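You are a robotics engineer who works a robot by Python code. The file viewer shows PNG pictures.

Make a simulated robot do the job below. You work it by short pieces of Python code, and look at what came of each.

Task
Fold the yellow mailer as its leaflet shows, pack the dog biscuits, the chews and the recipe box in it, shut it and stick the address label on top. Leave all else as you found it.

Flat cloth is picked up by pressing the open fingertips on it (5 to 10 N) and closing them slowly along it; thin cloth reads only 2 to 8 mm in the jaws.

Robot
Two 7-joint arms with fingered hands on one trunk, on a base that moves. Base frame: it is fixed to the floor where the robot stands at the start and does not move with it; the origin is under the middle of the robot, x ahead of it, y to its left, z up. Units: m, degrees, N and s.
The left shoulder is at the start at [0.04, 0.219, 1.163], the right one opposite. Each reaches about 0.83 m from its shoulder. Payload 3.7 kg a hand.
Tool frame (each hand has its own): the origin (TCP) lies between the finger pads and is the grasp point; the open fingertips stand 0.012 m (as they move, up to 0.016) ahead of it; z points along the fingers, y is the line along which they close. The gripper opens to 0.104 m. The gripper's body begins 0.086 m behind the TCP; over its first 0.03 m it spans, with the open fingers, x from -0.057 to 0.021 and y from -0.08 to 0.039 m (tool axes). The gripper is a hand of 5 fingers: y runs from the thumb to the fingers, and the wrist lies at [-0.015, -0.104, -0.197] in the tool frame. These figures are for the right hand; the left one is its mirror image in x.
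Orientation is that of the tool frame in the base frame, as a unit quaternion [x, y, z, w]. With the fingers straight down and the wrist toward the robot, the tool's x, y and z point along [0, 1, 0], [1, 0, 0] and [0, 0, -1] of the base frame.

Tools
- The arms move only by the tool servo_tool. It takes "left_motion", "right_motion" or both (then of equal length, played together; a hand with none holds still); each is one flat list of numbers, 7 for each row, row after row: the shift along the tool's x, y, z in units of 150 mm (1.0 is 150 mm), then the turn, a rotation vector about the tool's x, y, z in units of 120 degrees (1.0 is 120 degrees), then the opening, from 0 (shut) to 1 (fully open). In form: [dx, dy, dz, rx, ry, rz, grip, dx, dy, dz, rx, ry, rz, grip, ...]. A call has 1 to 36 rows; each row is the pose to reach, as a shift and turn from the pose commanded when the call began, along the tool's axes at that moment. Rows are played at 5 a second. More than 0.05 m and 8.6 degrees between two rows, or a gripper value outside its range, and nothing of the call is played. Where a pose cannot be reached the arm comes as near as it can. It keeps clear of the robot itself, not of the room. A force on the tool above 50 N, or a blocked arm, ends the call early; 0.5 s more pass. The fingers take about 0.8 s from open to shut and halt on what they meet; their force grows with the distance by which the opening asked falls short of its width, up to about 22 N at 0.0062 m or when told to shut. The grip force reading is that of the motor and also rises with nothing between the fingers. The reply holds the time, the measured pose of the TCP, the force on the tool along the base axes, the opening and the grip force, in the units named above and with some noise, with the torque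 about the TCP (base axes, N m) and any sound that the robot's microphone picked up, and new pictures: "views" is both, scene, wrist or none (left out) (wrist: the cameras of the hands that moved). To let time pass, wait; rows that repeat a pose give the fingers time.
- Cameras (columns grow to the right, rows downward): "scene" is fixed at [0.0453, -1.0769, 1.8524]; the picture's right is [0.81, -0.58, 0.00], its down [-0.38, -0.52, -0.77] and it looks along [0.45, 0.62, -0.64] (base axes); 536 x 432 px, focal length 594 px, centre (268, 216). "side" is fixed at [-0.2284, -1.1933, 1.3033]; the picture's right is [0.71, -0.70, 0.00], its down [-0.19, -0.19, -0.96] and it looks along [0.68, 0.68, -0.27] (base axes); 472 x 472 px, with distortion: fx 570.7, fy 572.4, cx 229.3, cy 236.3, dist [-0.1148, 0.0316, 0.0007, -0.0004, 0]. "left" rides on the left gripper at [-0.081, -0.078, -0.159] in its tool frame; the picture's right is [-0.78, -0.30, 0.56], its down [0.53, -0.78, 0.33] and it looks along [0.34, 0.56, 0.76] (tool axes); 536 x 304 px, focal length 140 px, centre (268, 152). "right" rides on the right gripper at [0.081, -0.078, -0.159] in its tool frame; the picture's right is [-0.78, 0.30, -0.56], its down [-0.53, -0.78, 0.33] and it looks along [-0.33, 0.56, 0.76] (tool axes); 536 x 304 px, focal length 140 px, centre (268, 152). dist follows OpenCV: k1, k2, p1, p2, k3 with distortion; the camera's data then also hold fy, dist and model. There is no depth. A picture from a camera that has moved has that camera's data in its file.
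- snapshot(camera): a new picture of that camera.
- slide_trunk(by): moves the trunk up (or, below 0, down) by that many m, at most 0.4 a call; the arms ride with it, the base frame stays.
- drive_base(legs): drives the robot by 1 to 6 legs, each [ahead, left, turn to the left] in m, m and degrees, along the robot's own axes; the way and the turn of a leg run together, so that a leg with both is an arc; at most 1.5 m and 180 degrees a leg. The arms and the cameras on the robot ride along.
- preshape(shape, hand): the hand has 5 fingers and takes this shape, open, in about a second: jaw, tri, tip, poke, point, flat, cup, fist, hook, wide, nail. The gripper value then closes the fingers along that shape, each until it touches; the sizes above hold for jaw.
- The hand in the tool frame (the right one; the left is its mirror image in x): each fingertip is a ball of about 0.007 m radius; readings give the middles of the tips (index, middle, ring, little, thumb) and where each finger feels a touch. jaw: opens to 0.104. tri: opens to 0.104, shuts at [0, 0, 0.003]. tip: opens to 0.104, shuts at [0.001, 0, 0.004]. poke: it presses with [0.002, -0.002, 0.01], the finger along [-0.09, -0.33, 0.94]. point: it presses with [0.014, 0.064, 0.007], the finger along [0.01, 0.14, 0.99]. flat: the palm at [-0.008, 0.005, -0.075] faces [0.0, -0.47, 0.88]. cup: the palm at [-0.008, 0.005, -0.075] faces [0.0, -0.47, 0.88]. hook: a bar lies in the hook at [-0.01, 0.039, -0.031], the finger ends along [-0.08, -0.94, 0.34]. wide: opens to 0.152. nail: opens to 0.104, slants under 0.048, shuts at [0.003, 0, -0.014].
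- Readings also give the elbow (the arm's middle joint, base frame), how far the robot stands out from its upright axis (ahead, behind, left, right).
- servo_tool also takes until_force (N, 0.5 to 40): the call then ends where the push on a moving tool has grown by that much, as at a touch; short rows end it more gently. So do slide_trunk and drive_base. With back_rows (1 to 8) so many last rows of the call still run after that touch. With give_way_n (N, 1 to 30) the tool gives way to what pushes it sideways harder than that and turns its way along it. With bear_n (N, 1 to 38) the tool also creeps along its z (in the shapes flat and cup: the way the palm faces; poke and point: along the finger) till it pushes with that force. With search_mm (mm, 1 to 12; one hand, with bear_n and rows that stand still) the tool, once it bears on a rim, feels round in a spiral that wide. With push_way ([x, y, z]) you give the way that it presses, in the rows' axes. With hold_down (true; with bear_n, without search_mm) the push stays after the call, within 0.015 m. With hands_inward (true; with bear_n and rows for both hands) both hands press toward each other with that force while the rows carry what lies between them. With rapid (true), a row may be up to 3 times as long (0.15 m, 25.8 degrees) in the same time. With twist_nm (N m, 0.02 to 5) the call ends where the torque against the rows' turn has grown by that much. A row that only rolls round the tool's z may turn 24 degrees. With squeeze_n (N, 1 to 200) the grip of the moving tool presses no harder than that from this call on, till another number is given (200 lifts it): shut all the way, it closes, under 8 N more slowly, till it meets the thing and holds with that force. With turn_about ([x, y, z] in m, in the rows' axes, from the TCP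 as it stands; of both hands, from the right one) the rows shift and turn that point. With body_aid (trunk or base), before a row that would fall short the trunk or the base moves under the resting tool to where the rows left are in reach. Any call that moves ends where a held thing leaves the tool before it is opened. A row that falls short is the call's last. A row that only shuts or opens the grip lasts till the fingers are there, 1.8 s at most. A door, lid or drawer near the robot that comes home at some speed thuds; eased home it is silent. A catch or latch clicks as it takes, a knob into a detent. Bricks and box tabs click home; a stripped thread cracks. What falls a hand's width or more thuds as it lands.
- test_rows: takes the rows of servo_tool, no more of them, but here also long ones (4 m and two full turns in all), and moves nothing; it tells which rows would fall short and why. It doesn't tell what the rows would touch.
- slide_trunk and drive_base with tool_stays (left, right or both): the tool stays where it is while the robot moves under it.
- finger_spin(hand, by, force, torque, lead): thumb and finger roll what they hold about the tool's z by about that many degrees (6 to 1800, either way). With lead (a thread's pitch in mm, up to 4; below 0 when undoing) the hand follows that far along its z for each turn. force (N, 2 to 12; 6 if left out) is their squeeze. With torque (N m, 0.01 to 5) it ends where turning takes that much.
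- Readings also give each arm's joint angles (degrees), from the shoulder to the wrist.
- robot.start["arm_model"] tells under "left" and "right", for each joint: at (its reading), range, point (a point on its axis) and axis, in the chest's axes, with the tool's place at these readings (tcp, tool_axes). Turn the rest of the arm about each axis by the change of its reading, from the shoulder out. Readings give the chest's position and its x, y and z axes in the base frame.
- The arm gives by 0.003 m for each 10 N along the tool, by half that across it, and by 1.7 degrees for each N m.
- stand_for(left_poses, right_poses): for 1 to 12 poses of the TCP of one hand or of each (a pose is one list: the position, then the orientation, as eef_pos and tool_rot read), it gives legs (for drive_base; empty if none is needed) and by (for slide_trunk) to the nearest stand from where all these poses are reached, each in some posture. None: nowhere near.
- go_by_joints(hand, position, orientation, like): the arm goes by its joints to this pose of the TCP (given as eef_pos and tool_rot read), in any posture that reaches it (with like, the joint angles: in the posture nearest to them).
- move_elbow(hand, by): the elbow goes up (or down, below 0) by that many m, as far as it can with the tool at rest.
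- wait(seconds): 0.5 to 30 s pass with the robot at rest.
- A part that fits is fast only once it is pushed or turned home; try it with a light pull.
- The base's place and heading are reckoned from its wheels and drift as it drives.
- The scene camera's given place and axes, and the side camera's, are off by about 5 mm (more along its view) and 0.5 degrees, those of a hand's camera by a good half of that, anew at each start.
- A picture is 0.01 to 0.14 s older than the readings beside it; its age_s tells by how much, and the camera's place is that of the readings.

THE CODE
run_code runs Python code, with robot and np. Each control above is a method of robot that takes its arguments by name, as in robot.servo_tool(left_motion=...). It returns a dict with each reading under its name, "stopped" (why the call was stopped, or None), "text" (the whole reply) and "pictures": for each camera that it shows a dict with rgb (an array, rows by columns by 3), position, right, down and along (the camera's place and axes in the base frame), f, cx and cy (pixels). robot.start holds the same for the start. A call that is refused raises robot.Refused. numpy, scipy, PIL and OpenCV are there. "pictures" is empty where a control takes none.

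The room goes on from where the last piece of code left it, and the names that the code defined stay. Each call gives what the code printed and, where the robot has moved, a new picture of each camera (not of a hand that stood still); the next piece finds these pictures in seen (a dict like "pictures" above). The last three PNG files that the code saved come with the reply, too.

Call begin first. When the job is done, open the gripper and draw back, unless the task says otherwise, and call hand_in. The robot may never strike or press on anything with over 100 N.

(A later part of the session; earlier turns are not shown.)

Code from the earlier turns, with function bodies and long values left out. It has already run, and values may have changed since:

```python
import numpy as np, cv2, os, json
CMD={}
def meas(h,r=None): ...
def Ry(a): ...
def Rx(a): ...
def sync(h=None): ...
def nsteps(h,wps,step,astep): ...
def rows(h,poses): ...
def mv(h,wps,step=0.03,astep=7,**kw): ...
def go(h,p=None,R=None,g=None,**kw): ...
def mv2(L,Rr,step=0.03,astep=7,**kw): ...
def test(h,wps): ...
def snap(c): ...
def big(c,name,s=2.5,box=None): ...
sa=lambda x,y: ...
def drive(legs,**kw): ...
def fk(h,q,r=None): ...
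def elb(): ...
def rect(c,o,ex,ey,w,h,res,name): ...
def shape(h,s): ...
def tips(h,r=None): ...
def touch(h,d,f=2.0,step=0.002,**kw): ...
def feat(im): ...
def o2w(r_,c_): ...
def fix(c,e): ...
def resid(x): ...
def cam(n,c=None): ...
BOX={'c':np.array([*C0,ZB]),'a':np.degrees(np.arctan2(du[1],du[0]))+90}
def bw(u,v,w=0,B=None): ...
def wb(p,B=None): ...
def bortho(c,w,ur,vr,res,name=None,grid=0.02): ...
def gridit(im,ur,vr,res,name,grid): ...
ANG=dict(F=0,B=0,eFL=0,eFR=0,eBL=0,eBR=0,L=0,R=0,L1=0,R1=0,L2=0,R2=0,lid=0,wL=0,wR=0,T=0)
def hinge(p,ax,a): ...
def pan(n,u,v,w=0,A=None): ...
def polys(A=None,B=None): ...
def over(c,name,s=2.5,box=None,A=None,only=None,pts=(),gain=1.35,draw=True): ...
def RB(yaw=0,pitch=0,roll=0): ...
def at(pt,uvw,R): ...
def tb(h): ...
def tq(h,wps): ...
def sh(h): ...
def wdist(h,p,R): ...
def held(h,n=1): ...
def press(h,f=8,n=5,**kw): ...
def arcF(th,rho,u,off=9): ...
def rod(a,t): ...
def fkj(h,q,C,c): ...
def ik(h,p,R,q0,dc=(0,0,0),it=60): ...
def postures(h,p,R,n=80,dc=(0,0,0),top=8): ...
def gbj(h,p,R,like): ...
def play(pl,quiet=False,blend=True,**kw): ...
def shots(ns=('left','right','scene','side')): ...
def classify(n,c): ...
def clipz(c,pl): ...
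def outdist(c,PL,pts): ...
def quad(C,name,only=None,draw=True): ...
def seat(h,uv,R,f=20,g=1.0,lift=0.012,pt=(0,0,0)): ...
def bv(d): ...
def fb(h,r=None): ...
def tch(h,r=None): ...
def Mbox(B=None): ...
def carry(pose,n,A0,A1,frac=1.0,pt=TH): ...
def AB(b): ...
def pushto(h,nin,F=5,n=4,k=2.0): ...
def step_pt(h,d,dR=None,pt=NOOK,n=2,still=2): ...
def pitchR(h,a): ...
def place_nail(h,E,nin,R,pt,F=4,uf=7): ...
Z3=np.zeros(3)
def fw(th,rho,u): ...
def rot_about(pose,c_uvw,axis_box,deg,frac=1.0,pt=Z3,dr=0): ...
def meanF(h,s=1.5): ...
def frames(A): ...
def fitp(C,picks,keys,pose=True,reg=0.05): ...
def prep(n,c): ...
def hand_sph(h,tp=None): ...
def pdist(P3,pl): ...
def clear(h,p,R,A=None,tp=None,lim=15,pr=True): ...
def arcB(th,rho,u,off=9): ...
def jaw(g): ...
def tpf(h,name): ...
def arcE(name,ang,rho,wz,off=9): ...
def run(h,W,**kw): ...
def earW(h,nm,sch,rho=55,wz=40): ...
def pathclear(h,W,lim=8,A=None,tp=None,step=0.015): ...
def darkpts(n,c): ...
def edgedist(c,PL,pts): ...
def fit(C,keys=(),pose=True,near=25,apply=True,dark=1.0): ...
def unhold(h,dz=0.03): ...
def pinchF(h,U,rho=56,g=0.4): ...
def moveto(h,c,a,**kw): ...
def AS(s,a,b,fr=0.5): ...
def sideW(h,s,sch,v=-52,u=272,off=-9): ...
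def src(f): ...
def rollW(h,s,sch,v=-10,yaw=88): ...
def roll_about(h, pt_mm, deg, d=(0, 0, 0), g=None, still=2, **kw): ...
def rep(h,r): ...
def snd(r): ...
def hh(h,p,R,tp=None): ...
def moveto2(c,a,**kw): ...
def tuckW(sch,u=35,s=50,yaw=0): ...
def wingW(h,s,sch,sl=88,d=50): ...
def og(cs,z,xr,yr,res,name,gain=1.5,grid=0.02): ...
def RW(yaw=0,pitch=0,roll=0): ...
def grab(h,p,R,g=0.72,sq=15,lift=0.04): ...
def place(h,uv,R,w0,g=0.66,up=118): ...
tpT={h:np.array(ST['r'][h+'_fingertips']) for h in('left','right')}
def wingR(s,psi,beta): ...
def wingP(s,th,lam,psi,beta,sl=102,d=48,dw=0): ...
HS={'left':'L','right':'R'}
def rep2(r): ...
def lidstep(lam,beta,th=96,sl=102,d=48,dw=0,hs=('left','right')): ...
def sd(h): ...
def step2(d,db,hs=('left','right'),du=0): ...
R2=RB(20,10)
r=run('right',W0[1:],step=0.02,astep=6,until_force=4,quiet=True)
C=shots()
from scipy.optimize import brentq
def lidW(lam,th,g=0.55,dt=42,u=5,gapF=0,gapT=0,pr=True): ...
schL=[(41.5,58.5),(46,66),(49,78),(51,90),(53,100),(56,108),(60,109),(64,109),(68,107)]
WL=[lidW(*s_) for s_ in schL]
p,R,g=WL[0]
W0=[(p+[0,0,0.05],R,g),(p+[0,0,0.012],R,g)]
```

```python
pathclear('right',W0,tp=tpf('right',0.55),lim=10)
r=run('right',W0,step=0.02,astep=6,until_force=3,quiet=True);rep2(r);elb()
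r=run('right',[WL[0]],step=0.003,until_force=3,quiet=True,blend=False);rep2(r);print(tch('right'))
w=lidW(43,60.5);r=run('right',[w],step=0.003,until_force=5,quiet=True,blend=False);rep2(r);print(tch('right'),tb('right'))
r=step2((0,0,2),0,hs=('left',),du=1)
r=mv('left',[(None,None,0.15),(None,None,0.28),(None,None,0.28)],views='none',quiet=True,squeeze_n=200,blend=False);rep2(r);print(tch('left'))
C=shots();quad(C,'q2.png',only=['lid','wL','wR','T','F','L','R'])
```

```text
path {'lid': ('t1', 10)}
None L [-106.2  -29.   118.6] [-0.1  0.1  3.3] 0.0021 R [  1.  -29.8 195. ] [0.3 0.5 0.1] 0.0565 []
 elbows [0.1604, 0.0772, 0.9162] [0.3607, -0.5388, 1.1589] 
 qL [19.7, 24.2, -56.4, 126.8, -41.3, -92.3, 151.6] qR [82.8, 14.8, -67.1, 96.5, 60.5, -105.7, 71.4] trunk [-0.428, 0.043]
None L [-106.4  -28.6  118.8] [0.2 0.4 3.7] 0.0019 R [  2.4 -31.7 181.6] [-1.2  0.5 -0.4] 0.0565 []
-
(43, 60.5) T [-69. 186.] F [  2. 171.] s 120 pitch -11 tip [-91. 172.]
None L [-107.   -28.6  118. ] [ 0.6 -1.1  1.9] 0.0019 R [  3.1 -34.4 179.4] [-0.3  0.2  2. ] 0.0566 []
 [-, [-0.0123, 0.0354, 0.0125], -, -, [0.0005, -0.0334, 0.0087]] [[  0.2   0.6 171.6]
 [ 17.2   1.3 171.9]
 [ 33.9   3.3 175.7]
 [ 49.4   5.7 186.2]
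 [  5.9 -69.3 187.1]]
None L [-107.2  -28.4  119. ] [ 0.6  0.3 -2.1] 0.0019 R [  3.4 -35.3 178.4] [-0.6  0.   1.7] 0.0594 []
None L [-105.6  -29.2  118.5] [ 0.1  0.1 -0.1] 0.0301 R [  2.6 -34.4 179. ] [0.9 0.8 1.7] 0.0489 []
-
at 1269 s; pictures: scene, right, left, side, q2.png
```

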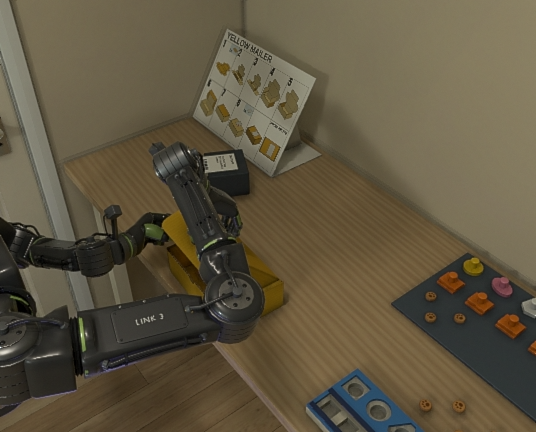

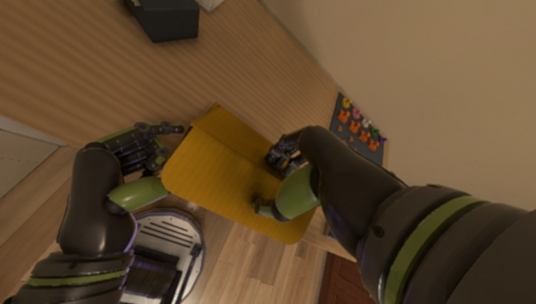

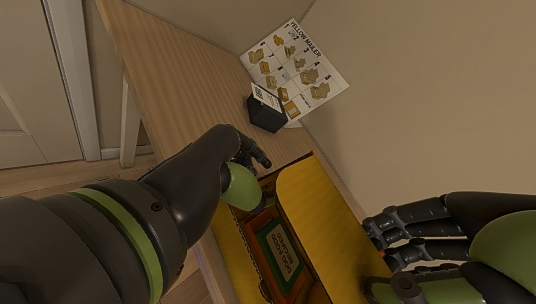

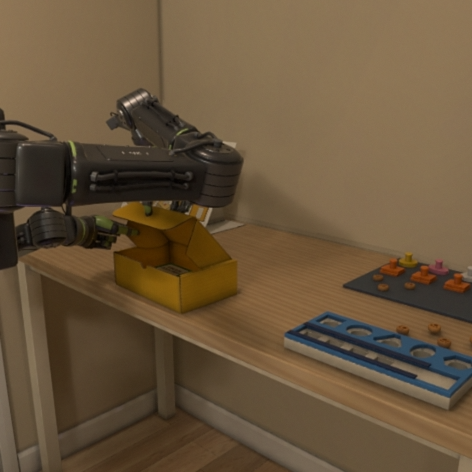

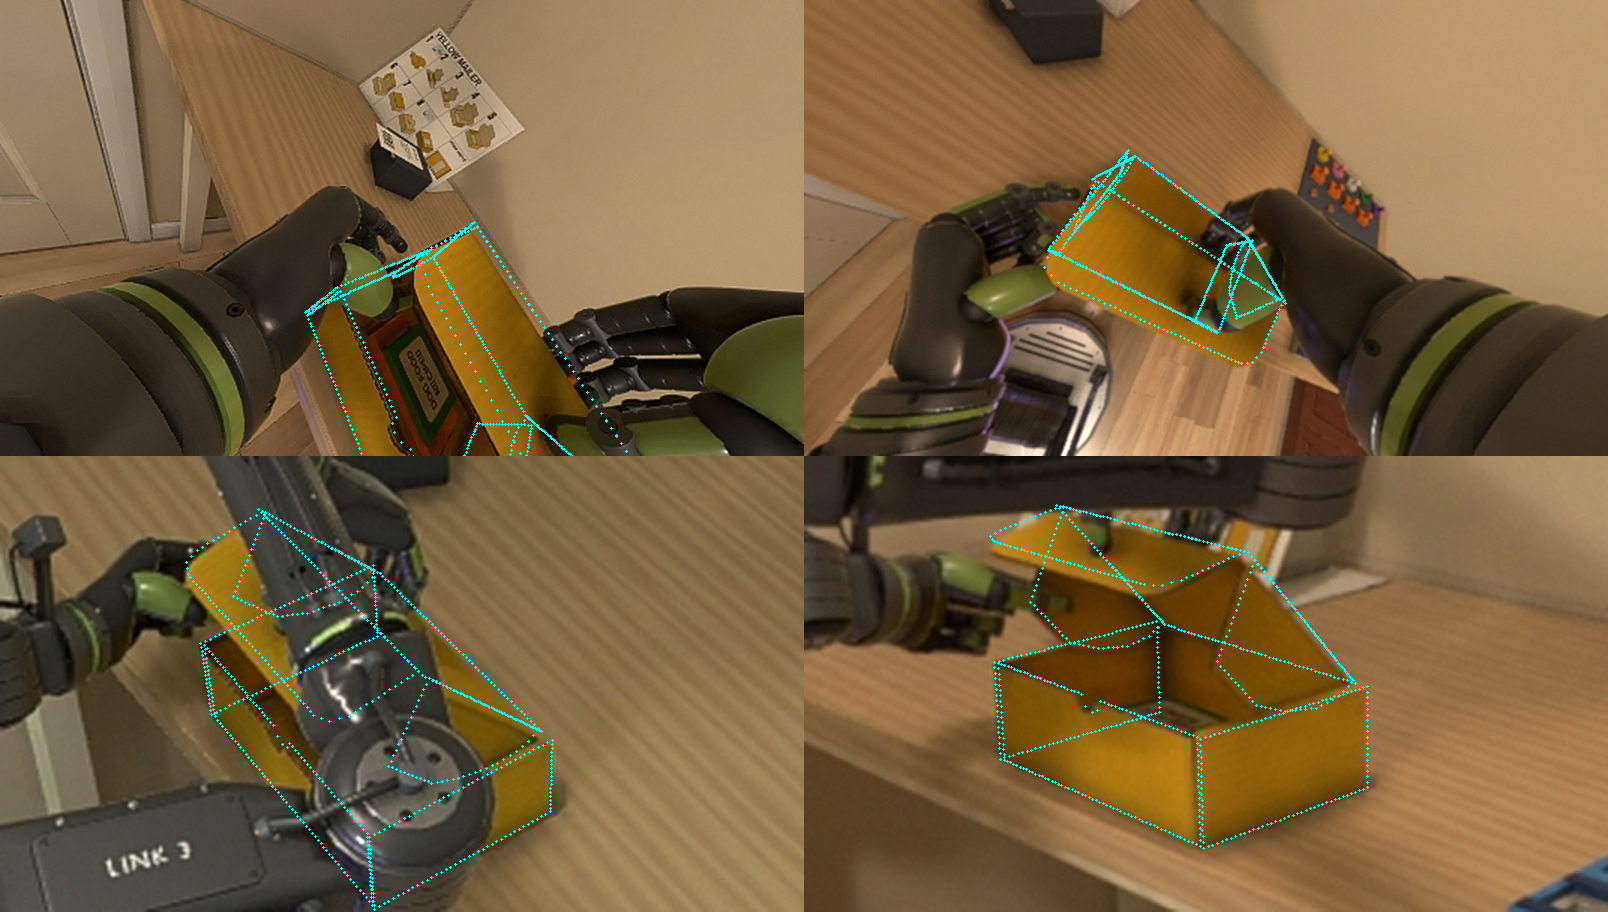

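```python
sync('left');p,R=CMD['left']
R2=RB(-70,30)
W0=[(p+R.apply([0,0,-0.04])+bv(np.array([-0.006,0,0.004])),R),(at(Z3,(-175,-60,140),R),R),(at(Z3,(-185,-10,110),R2),R2,0.0)]
ANG.update(wL=90,lid=43,T=62);print(tq('left',W0));pathclear('left',W0,lim=15);print([hh('left',*w[:2]) for w in W0])
r=run('left',W0[:1],step=0.008,until_force=4,quiet=True);rep2(r)
r=run('left',W0[1:],step=0.02,astep=6,until_force=4,quiet=True);rep2(r);elb()
C=shots();fit(C,['lid','T'],near=10);quad(C,'q2.png',only=['lid','wL','wR','T','F','L','R']);print(tb('right'),tch('right'))
```

```text
every row is in reach
path {'T': ('th', 12), 'wL': ('t4', 8)}
[('t4', 't4', 109), ('cam', 'cam', 124), ('f0', 't0', 156)]
t=1271.3 stop=stopped in row 6 (right hand): the held thing left the tool; the commanded pose is now the measured one
 l p=[ 0.4525 -0.126   0.986 ] dp=[0. 0. 0.] dA=0.0 F=[-0.9, 0.3, -0.2] T=[0.01, -0.04, 0.0] w=0.0306 gf=0.0
  | left joints allow a turn about the tool's z of: [360.0, -80.0]
  | stopped in row 6 (right hand): the held thing left the tool; the commanded pose is now the measured one
stopped in row 6 (right hand): the held thing left the tool; the commanded pose is now the measured one L [-127.2  -64.   133. ] [-0.3 -0.9 -0.2] 0.0306 R [  3.1 -34.8 177.4] [-0.7  0.9  0.6] 0.0563 ['stopped in row 6 (right hand): the held thing left the tool; the commanded pose is now the measured one']
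None L [-181.4   -9.8  105.6] [ 1.  -0.2  0.1] 0.0001 R [  2.6 -34.8 177.6] [-0.2 -0.7  0.5] 0.0562 []
 elbows [0.1802, 0.1971, 1.022] [0.3617, -0.5499, 1.1648] 
 qL [33.2, 49.5, -27.4, 94.3, -69.9, 59.6, 122.3] qR [83.0, 17.1, -71.0, 100.2, 60.1, -102.2, 74.5] trunk [-0.429, 0.043]
fit: d= [-2.7 -0.3] da=-0.9 {'lid': 42.6, 'T': 60.8} c [ 0.5171 -0.2554  0.852 ] a -0.6 cost 353
[[ -0.7   3.4 170.2]
 [ 16.3   2.8 170.4]
 [ 32.8   5.1 173.7]
 [ 48.4  10.5 184.8]
 [  6.2 -67.7 185.1]]  [-, -, -, -, [-0.0003, -0.034, 0.0097]]
at 1279 s; pictures: scene, right, left, side, q2.png
```

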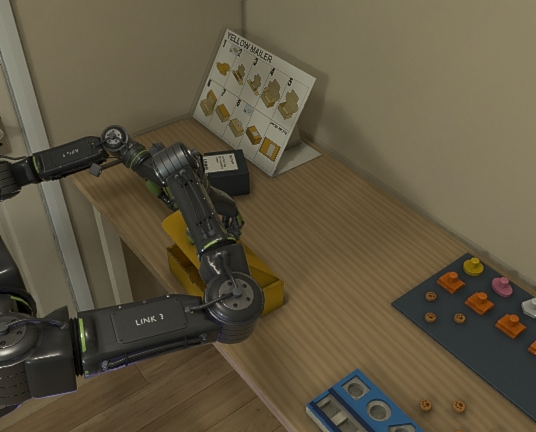

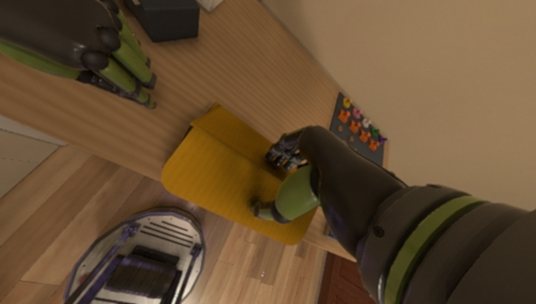

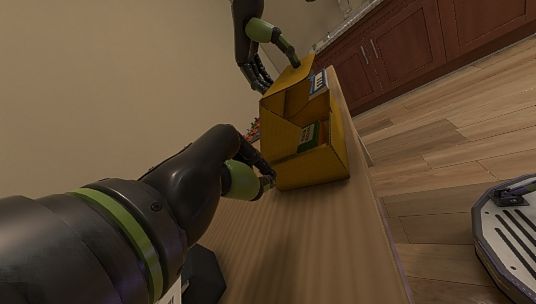

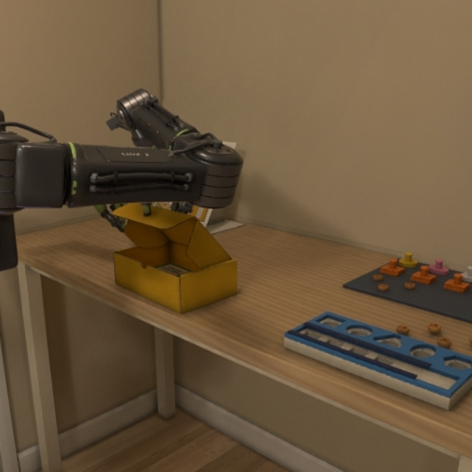

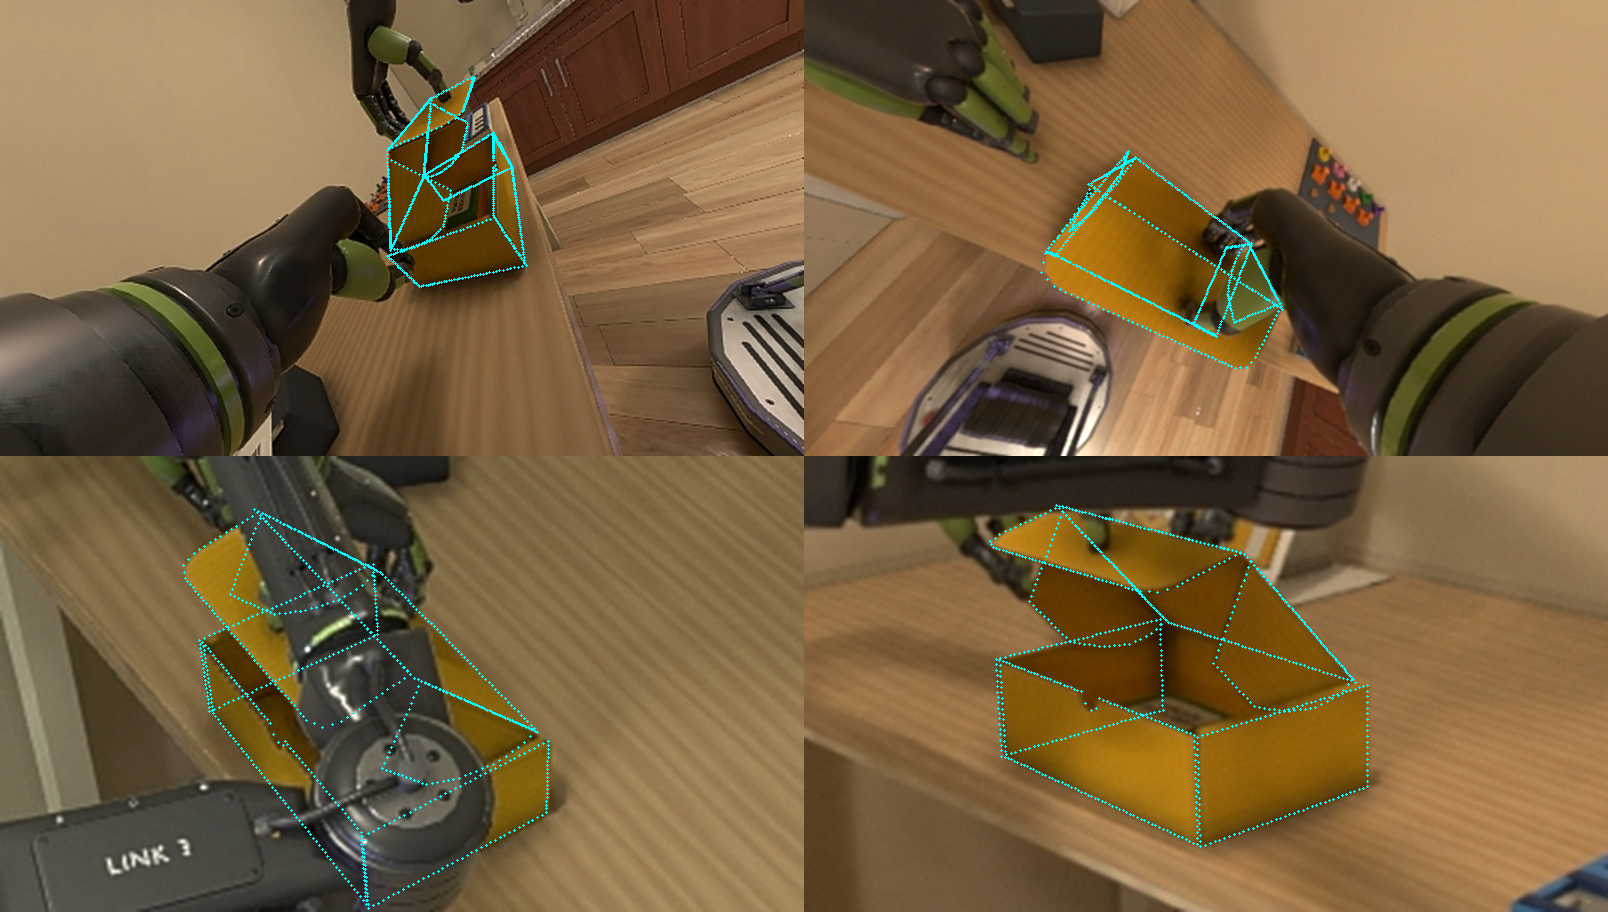

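```python
sync('right');BOX['c']=BOX['c']+[0.001,0,0]
def lstep(lam,th,**kw):
    w=lidW(lam,th,pr=False,**kw);r=mv('right',[w],step=0.004,astep=2.5,until_force=12,quiet=True,blend=False,views='none')
    print((lam,th),r['stopped'],tb('right')[[1,4],1:].tolist(),fb('right'),r['right_gripper_width'],r['right_gripper_force'],snd(r));ANG.update(lid=lam,T=th);return r
for s_ in [(46,66),(49,78),(51,90),(53,100)]:
    r=lstep(*s_)
    if r['stopped']:break
C=shots();fit(C,['lid','T'],near=10);quad(C,'q2.png',only=['lid','wL','wR','T','F','L','R']);print(tch('right'))
```

```text
(46, 66) None [[-3.8, 168.0], [-74.2, 175.6]] [-0.3 -0.   1.4] 0.0562 0.1 []
(49, 78) None [[-6.6, 160.6], [-77.8, 159.2]] [ 0.6 -1.3  1.8] 0.0577 0.1 []
(51, 90) None [[-3.9, 154.6], [-74.7, 147.1]] [-0.3 -1.8  2.6] 0.0571 0.0 []
(53, 100) None [[-1.5, 147.7], [-70.9, 136.4]] [-0.5 -2.2  2. ] 0.0565 0.0 []
fit: d= [9.4 1. ] da=0.8 {'lid': 56.0, 'T': 80.5} c [ 0.5275 -0.2544  0.852 ] a 0.2 cost 280
 [-, -, -, -, [-0.0005, -0.0324, 0.0077]]
at 1284 s; pictures: scene, right, side, q2.png
```

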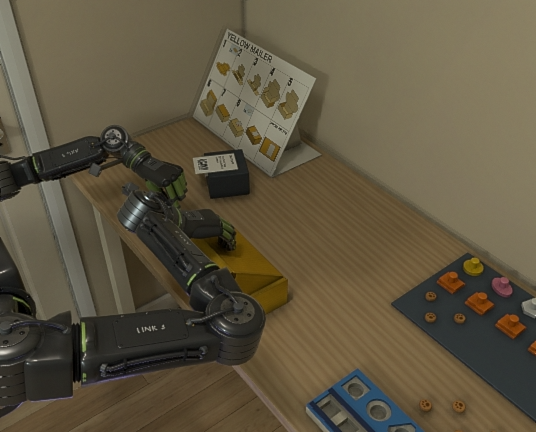

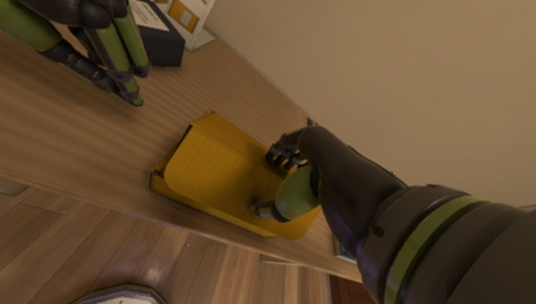

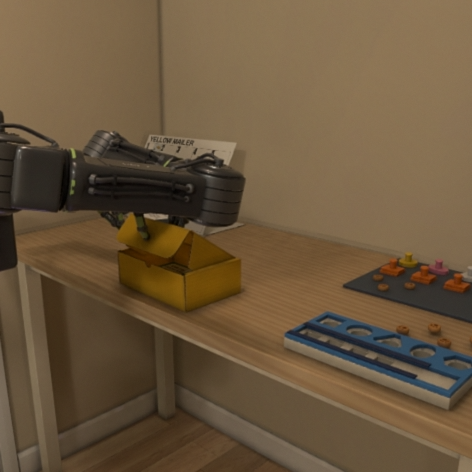

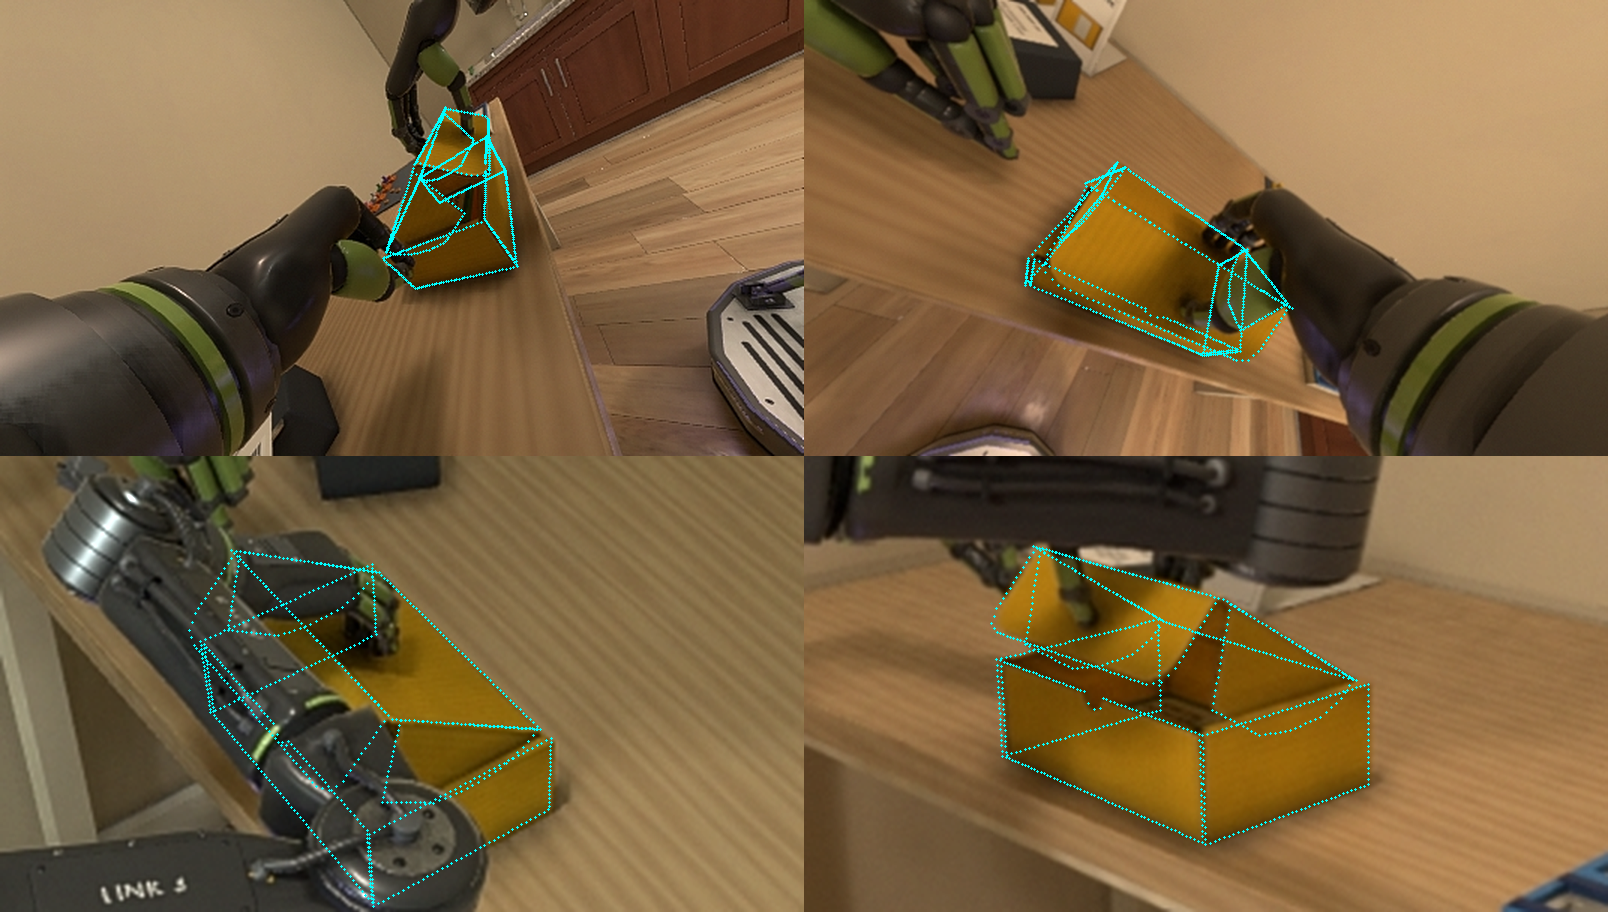

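```python
R2=RB(-90,6)
W0=[(at(Z3,(-170,60,125),RB(-80,15)),RB(-80,15),0.6),(at(Z3,(-100,108,120),R2),R2,0.6),(at(Z3,(0,104,105),R2),R2,0.6),(at(Z3,(0,98,42),R2),R2,0.6)]
tp6=tpT['left'].copy();tp6[0,1]=0.039;tp6[4,1]=-0.039
print(tq('left',W0));pathclear('left',W0,lim=20,tp=tp6);print([hh('left',*w[:2],tp6) for w in W0],[round(wdist('left',*w[:2]),3) for w in W0])
```

```text
every row is in reach
path {'B': ('th', 8), 'lid': ('th', 8)}
[('f0', 'f0', 136), ('f0', 'f0', 111), ('cam', 'f0', 73), ('cam', 'f0', 63)] [np.float64(0.538), np.float64(0.601), np.float64(0.606), np.float64(0.609)]
at 1284 s; pictures: scene, side
```

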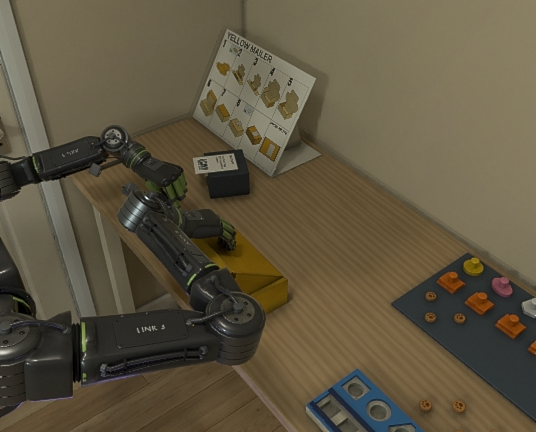

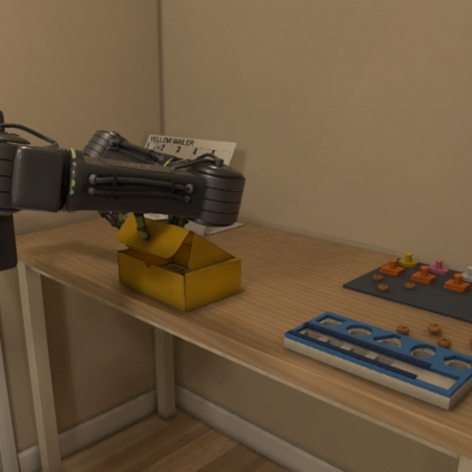

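```python
W0[-1]=(at(Z3,(0,98,56),R2),R2,0.6)
r=run('left',W0[:2],step=0.02,astep=6,until_force=4,quiet=True);rep2(r);elb()
r=run('left',W0[2:],step=0.015,astep=6,until_force=3,quiet=True);rep2(r);elb()
for v in (92,88,86,84):
    r=mv('left',[(at(Z3,(0,v,56),R2),R2)]*2,step=0.004,quiet=True,views='none',blend=False);print(v,tb('left')[[0,4]].tolist(),fb('left'),tch('left'))
    if tch('left').strip()!='-':break
C=shots();fit(C,['lid','T'],near=10);quad(C,'q2.png',only=['lid','wL','wR','T','F','L','R']);print(tch('right'),tb('right')[[1,4]])
```

```text
None L [-102.6  108.4  116.9] [-0.5 -0.3 -0.7] 0.0596 R [  2.2 -44.6 141. ] [-0.4 -1.2  1.4] 0.0564 []
 elbows [0.3564, 0.0179, 1.1381] [0.3531, -0.5654, 1.1339] 
 qL [77.5, 12.5, -51.0, 31.3, -85.5, 87.0, 103.5] qR [78.3, 19.9, -81.8, 117.0, 34.3, -100.6, 88.3] trunk [-0.429, 0.043]
None L [ 2.8 98.6 52.7] [-0.2 -0.4 -0.5] 0.0596 R [  1.2 -47.  140.4] [-0.8 -1.1  0.7] 0.0571 []
 elbows [0.3603, -0.0471, 1.1125] [0.3546, -0.5637, 1.1334] 
 qL [73.2, 1.3, -54.2, 26.5, -87.2, 76.3, 104.3] qR [78.3, 19.7, -82.1, 117.0, 34.0, -100.8, 88.4] trunk [-0.429, 0.043]
92 [[37.1, 92.5, 56.7], [-40.7, 92.3, 49.5]] [-0.7 -0.6  0.6] -
88 [[38.2, 88.5, 57.1], [-38.5, 88.6, 50.3]] [0.  3.2 0.5]  [[-0.0075, 0.0439, -0.0153], -, -, -, [-0.0077, -0.0453, -0.0215]]
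fit: d= [3.8 0.8] da=-0.2 {'lid': 57.1, 'T': 75.4} c [ 0.5313 -0.2536  0.852 ] a 0.0 cost 296
 [-, -, -, -, [-0.0004, -0.0327, 0.008]] [[ 16.9 -15.5 146. ]
 [  4.3 -86.4 134.1]]
at 1300 s; pictures: scene, left, side, q2.png
```

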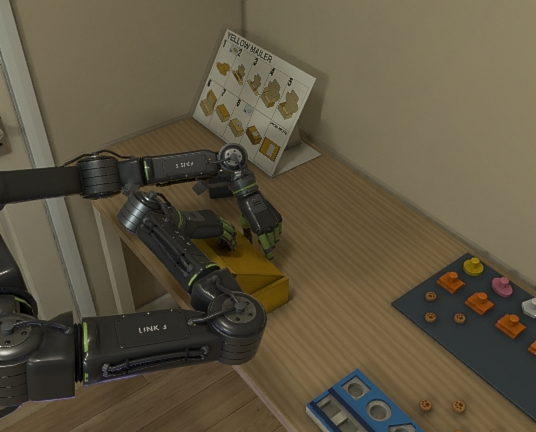

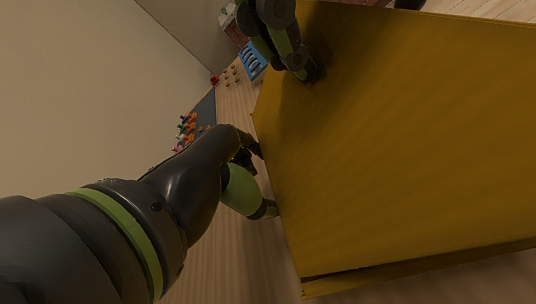

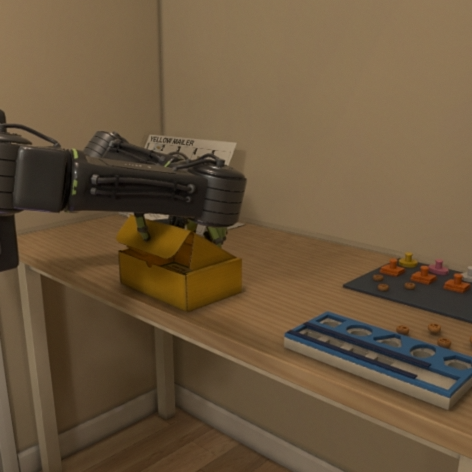

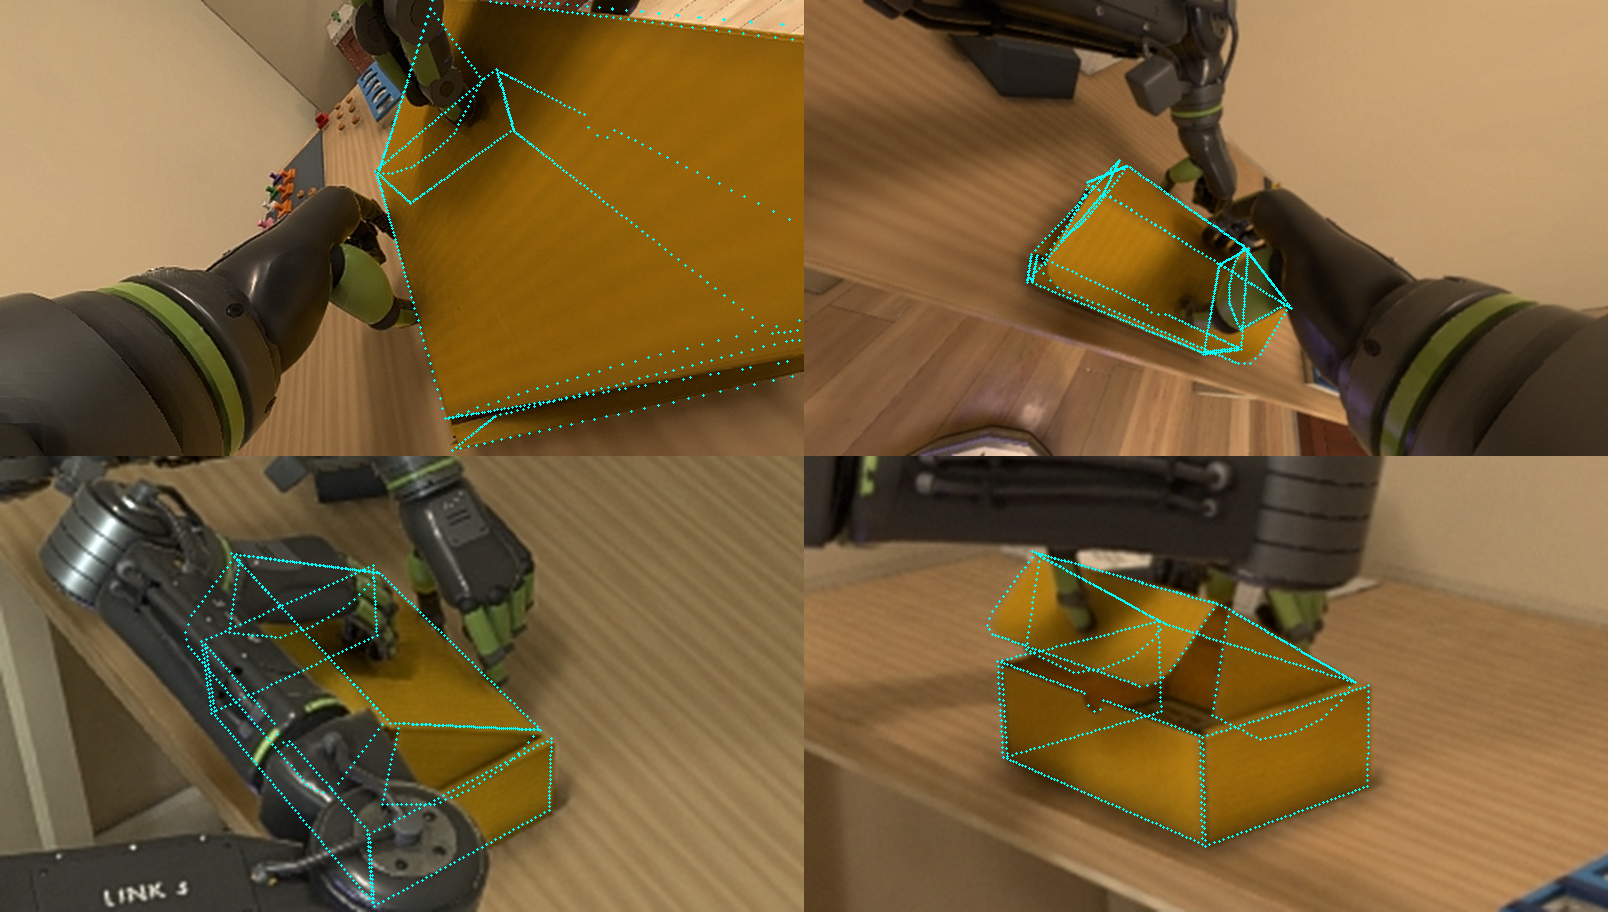

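```python
sync('right')
for s_ in [(57,84),(57,94),(57.5,103),(58,110)]:
    r=lstep(*s_,dt=43,gapF=2);print('   left',fb('left'))
    if r['stopped']:break
C=shots();fit(C,['lid','T'],near=10);quad(C,'q2.png',only=['lid','wL','wR','T','F','L','R']);print(tch('right'),np.round(pan('T',0,372,0)*1000))
over(C['side'],'a.png',8,(105,205,255,320),draw=False)
```

```text
(57, 84) None [[-15.9, 148.7], [-85.2, 131.8]] [-0.1 -3.1  2.4] 0.0571 0.0 []
   left [0.5 3.3 0.2]
(57, 94) None [[-10.6, 146.2], [-79.1, 126.2]] [-0.2 -2.6  2.8] 0.057 0.1 []
   left [-0.4  2.4  0.6]
(57.5, 103) None [[-5.0, 142.3], [-73.3, 121.4]] [-0.7 -3.1  2.7] 0.0572 0.1 []
   left [-0.8  3.2  0.6]
(58, 110) None [[-1.2, 139.1], [-69.4, 118.2]] [ 0.5 -4.7  2.5] 0.0572 0.0 []
   left [-1.2  3.5 -0.4]
fit: d= [-1.8  1.9] da=0.3 {'lid': 58.9, 'T': 107.9} c [ 0.5295 -0.2518  0.852 ] a 0.3 cost 312
 [-, -, -, -, [-0.0005, -0.032, 0.0064]] [  0. -68.  90.]
at 1304 s; pictures: scene, right, side, q2.png, a.png
```

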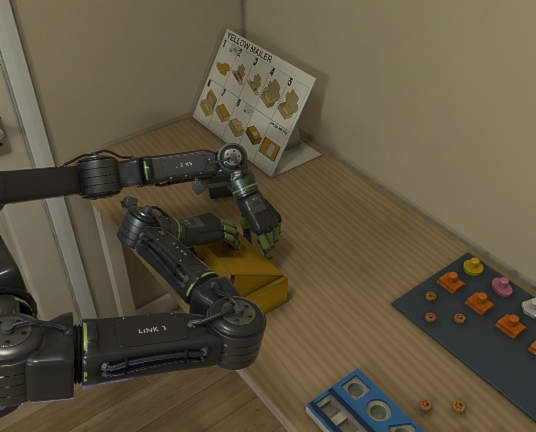

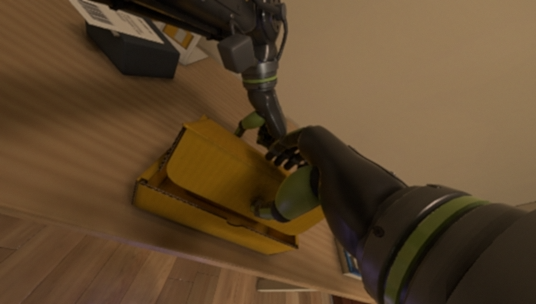

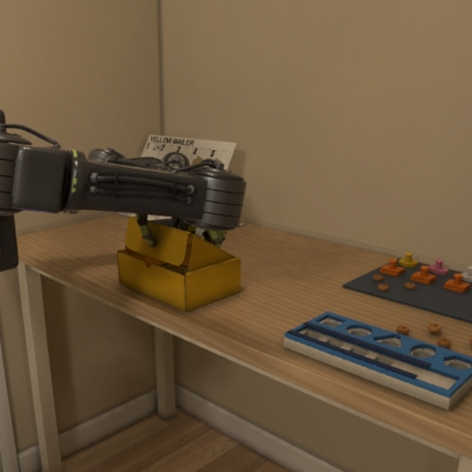

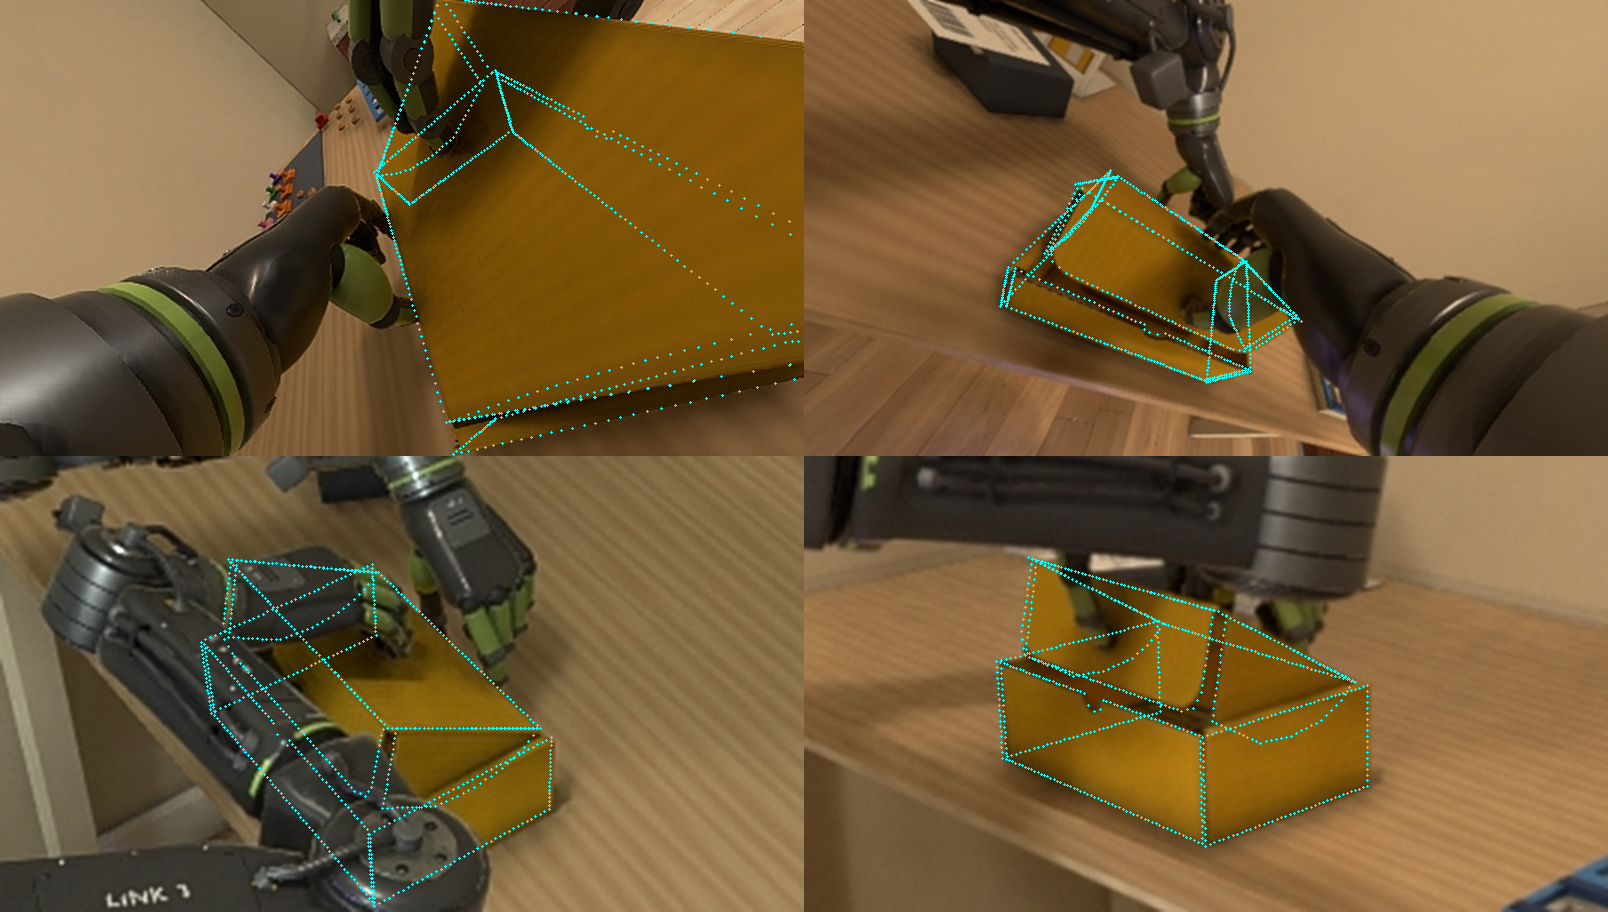

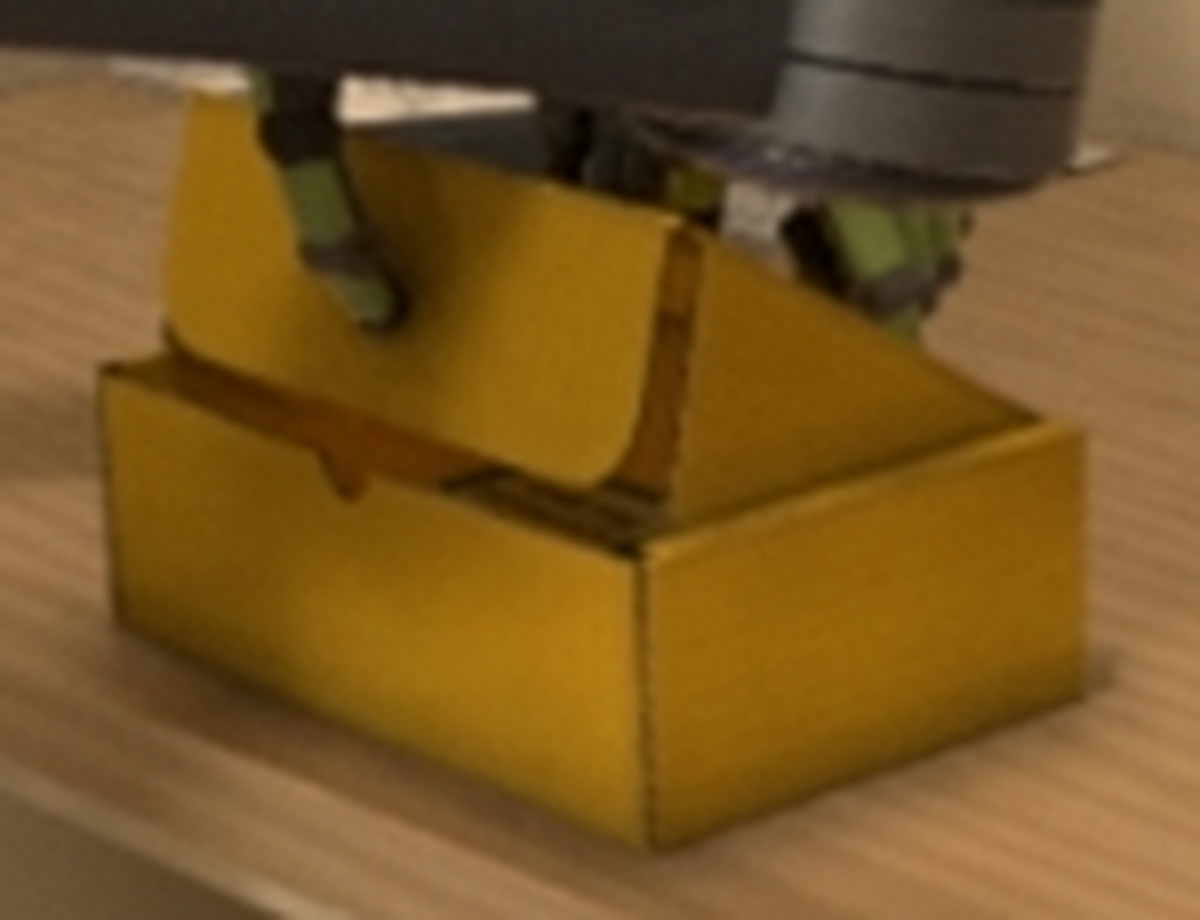

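```python
BOX['c']=BOX['c']+[0.001,0,0]
for s_ in [(62,109),(65,109),(68,108)]:
    r=lstep(*s_,dt=42,gapF=0);print('   left',fb('left'))
    if r['stopped']:break
C=shots();fit(C,['lid','T'],near=10);print(tch('right'),np.round(pan('T',0,372,0)*1000))
over(C['side'],'a.png',8,(105,205,255,320),draw=False);big(C['right'],'b.png',5,(110,100,350,280))
```

```text
(62, 109) None [[-4.4, 130.1], [-71.3, 108.4]] [ 0.1 -4.2  2.3] 0.0564 0.2 []
   left [-1.7  2.4 -0.2]
(65, 109) None [[-7.2, 126.0], [-72.9, 100.7]] [-0.1 -3.1  2.9] 0.0565 0.0 []
   left [-1.7  1.7  1. ]
(68, 108) None [[-9.6, 121.8], [-73.7, 92.9]] [ 0.8 -2.7  2.4] 0.0562 0.1 []
   left [-1.   3.7 -0.4]
fit: d= [-2.1 -0.1] da=0.1 {'lid': 69.3, 'T': 107.8} c [ 0.5284 -0.2519  0.852 ] a 0.4 cost 396
 [-, -, -, -, [0.0003, -0.0316, 0.0061]] [  0. -68.  64.]
at 1306 s; pictures: scene, right, side, a.png, b.png
```

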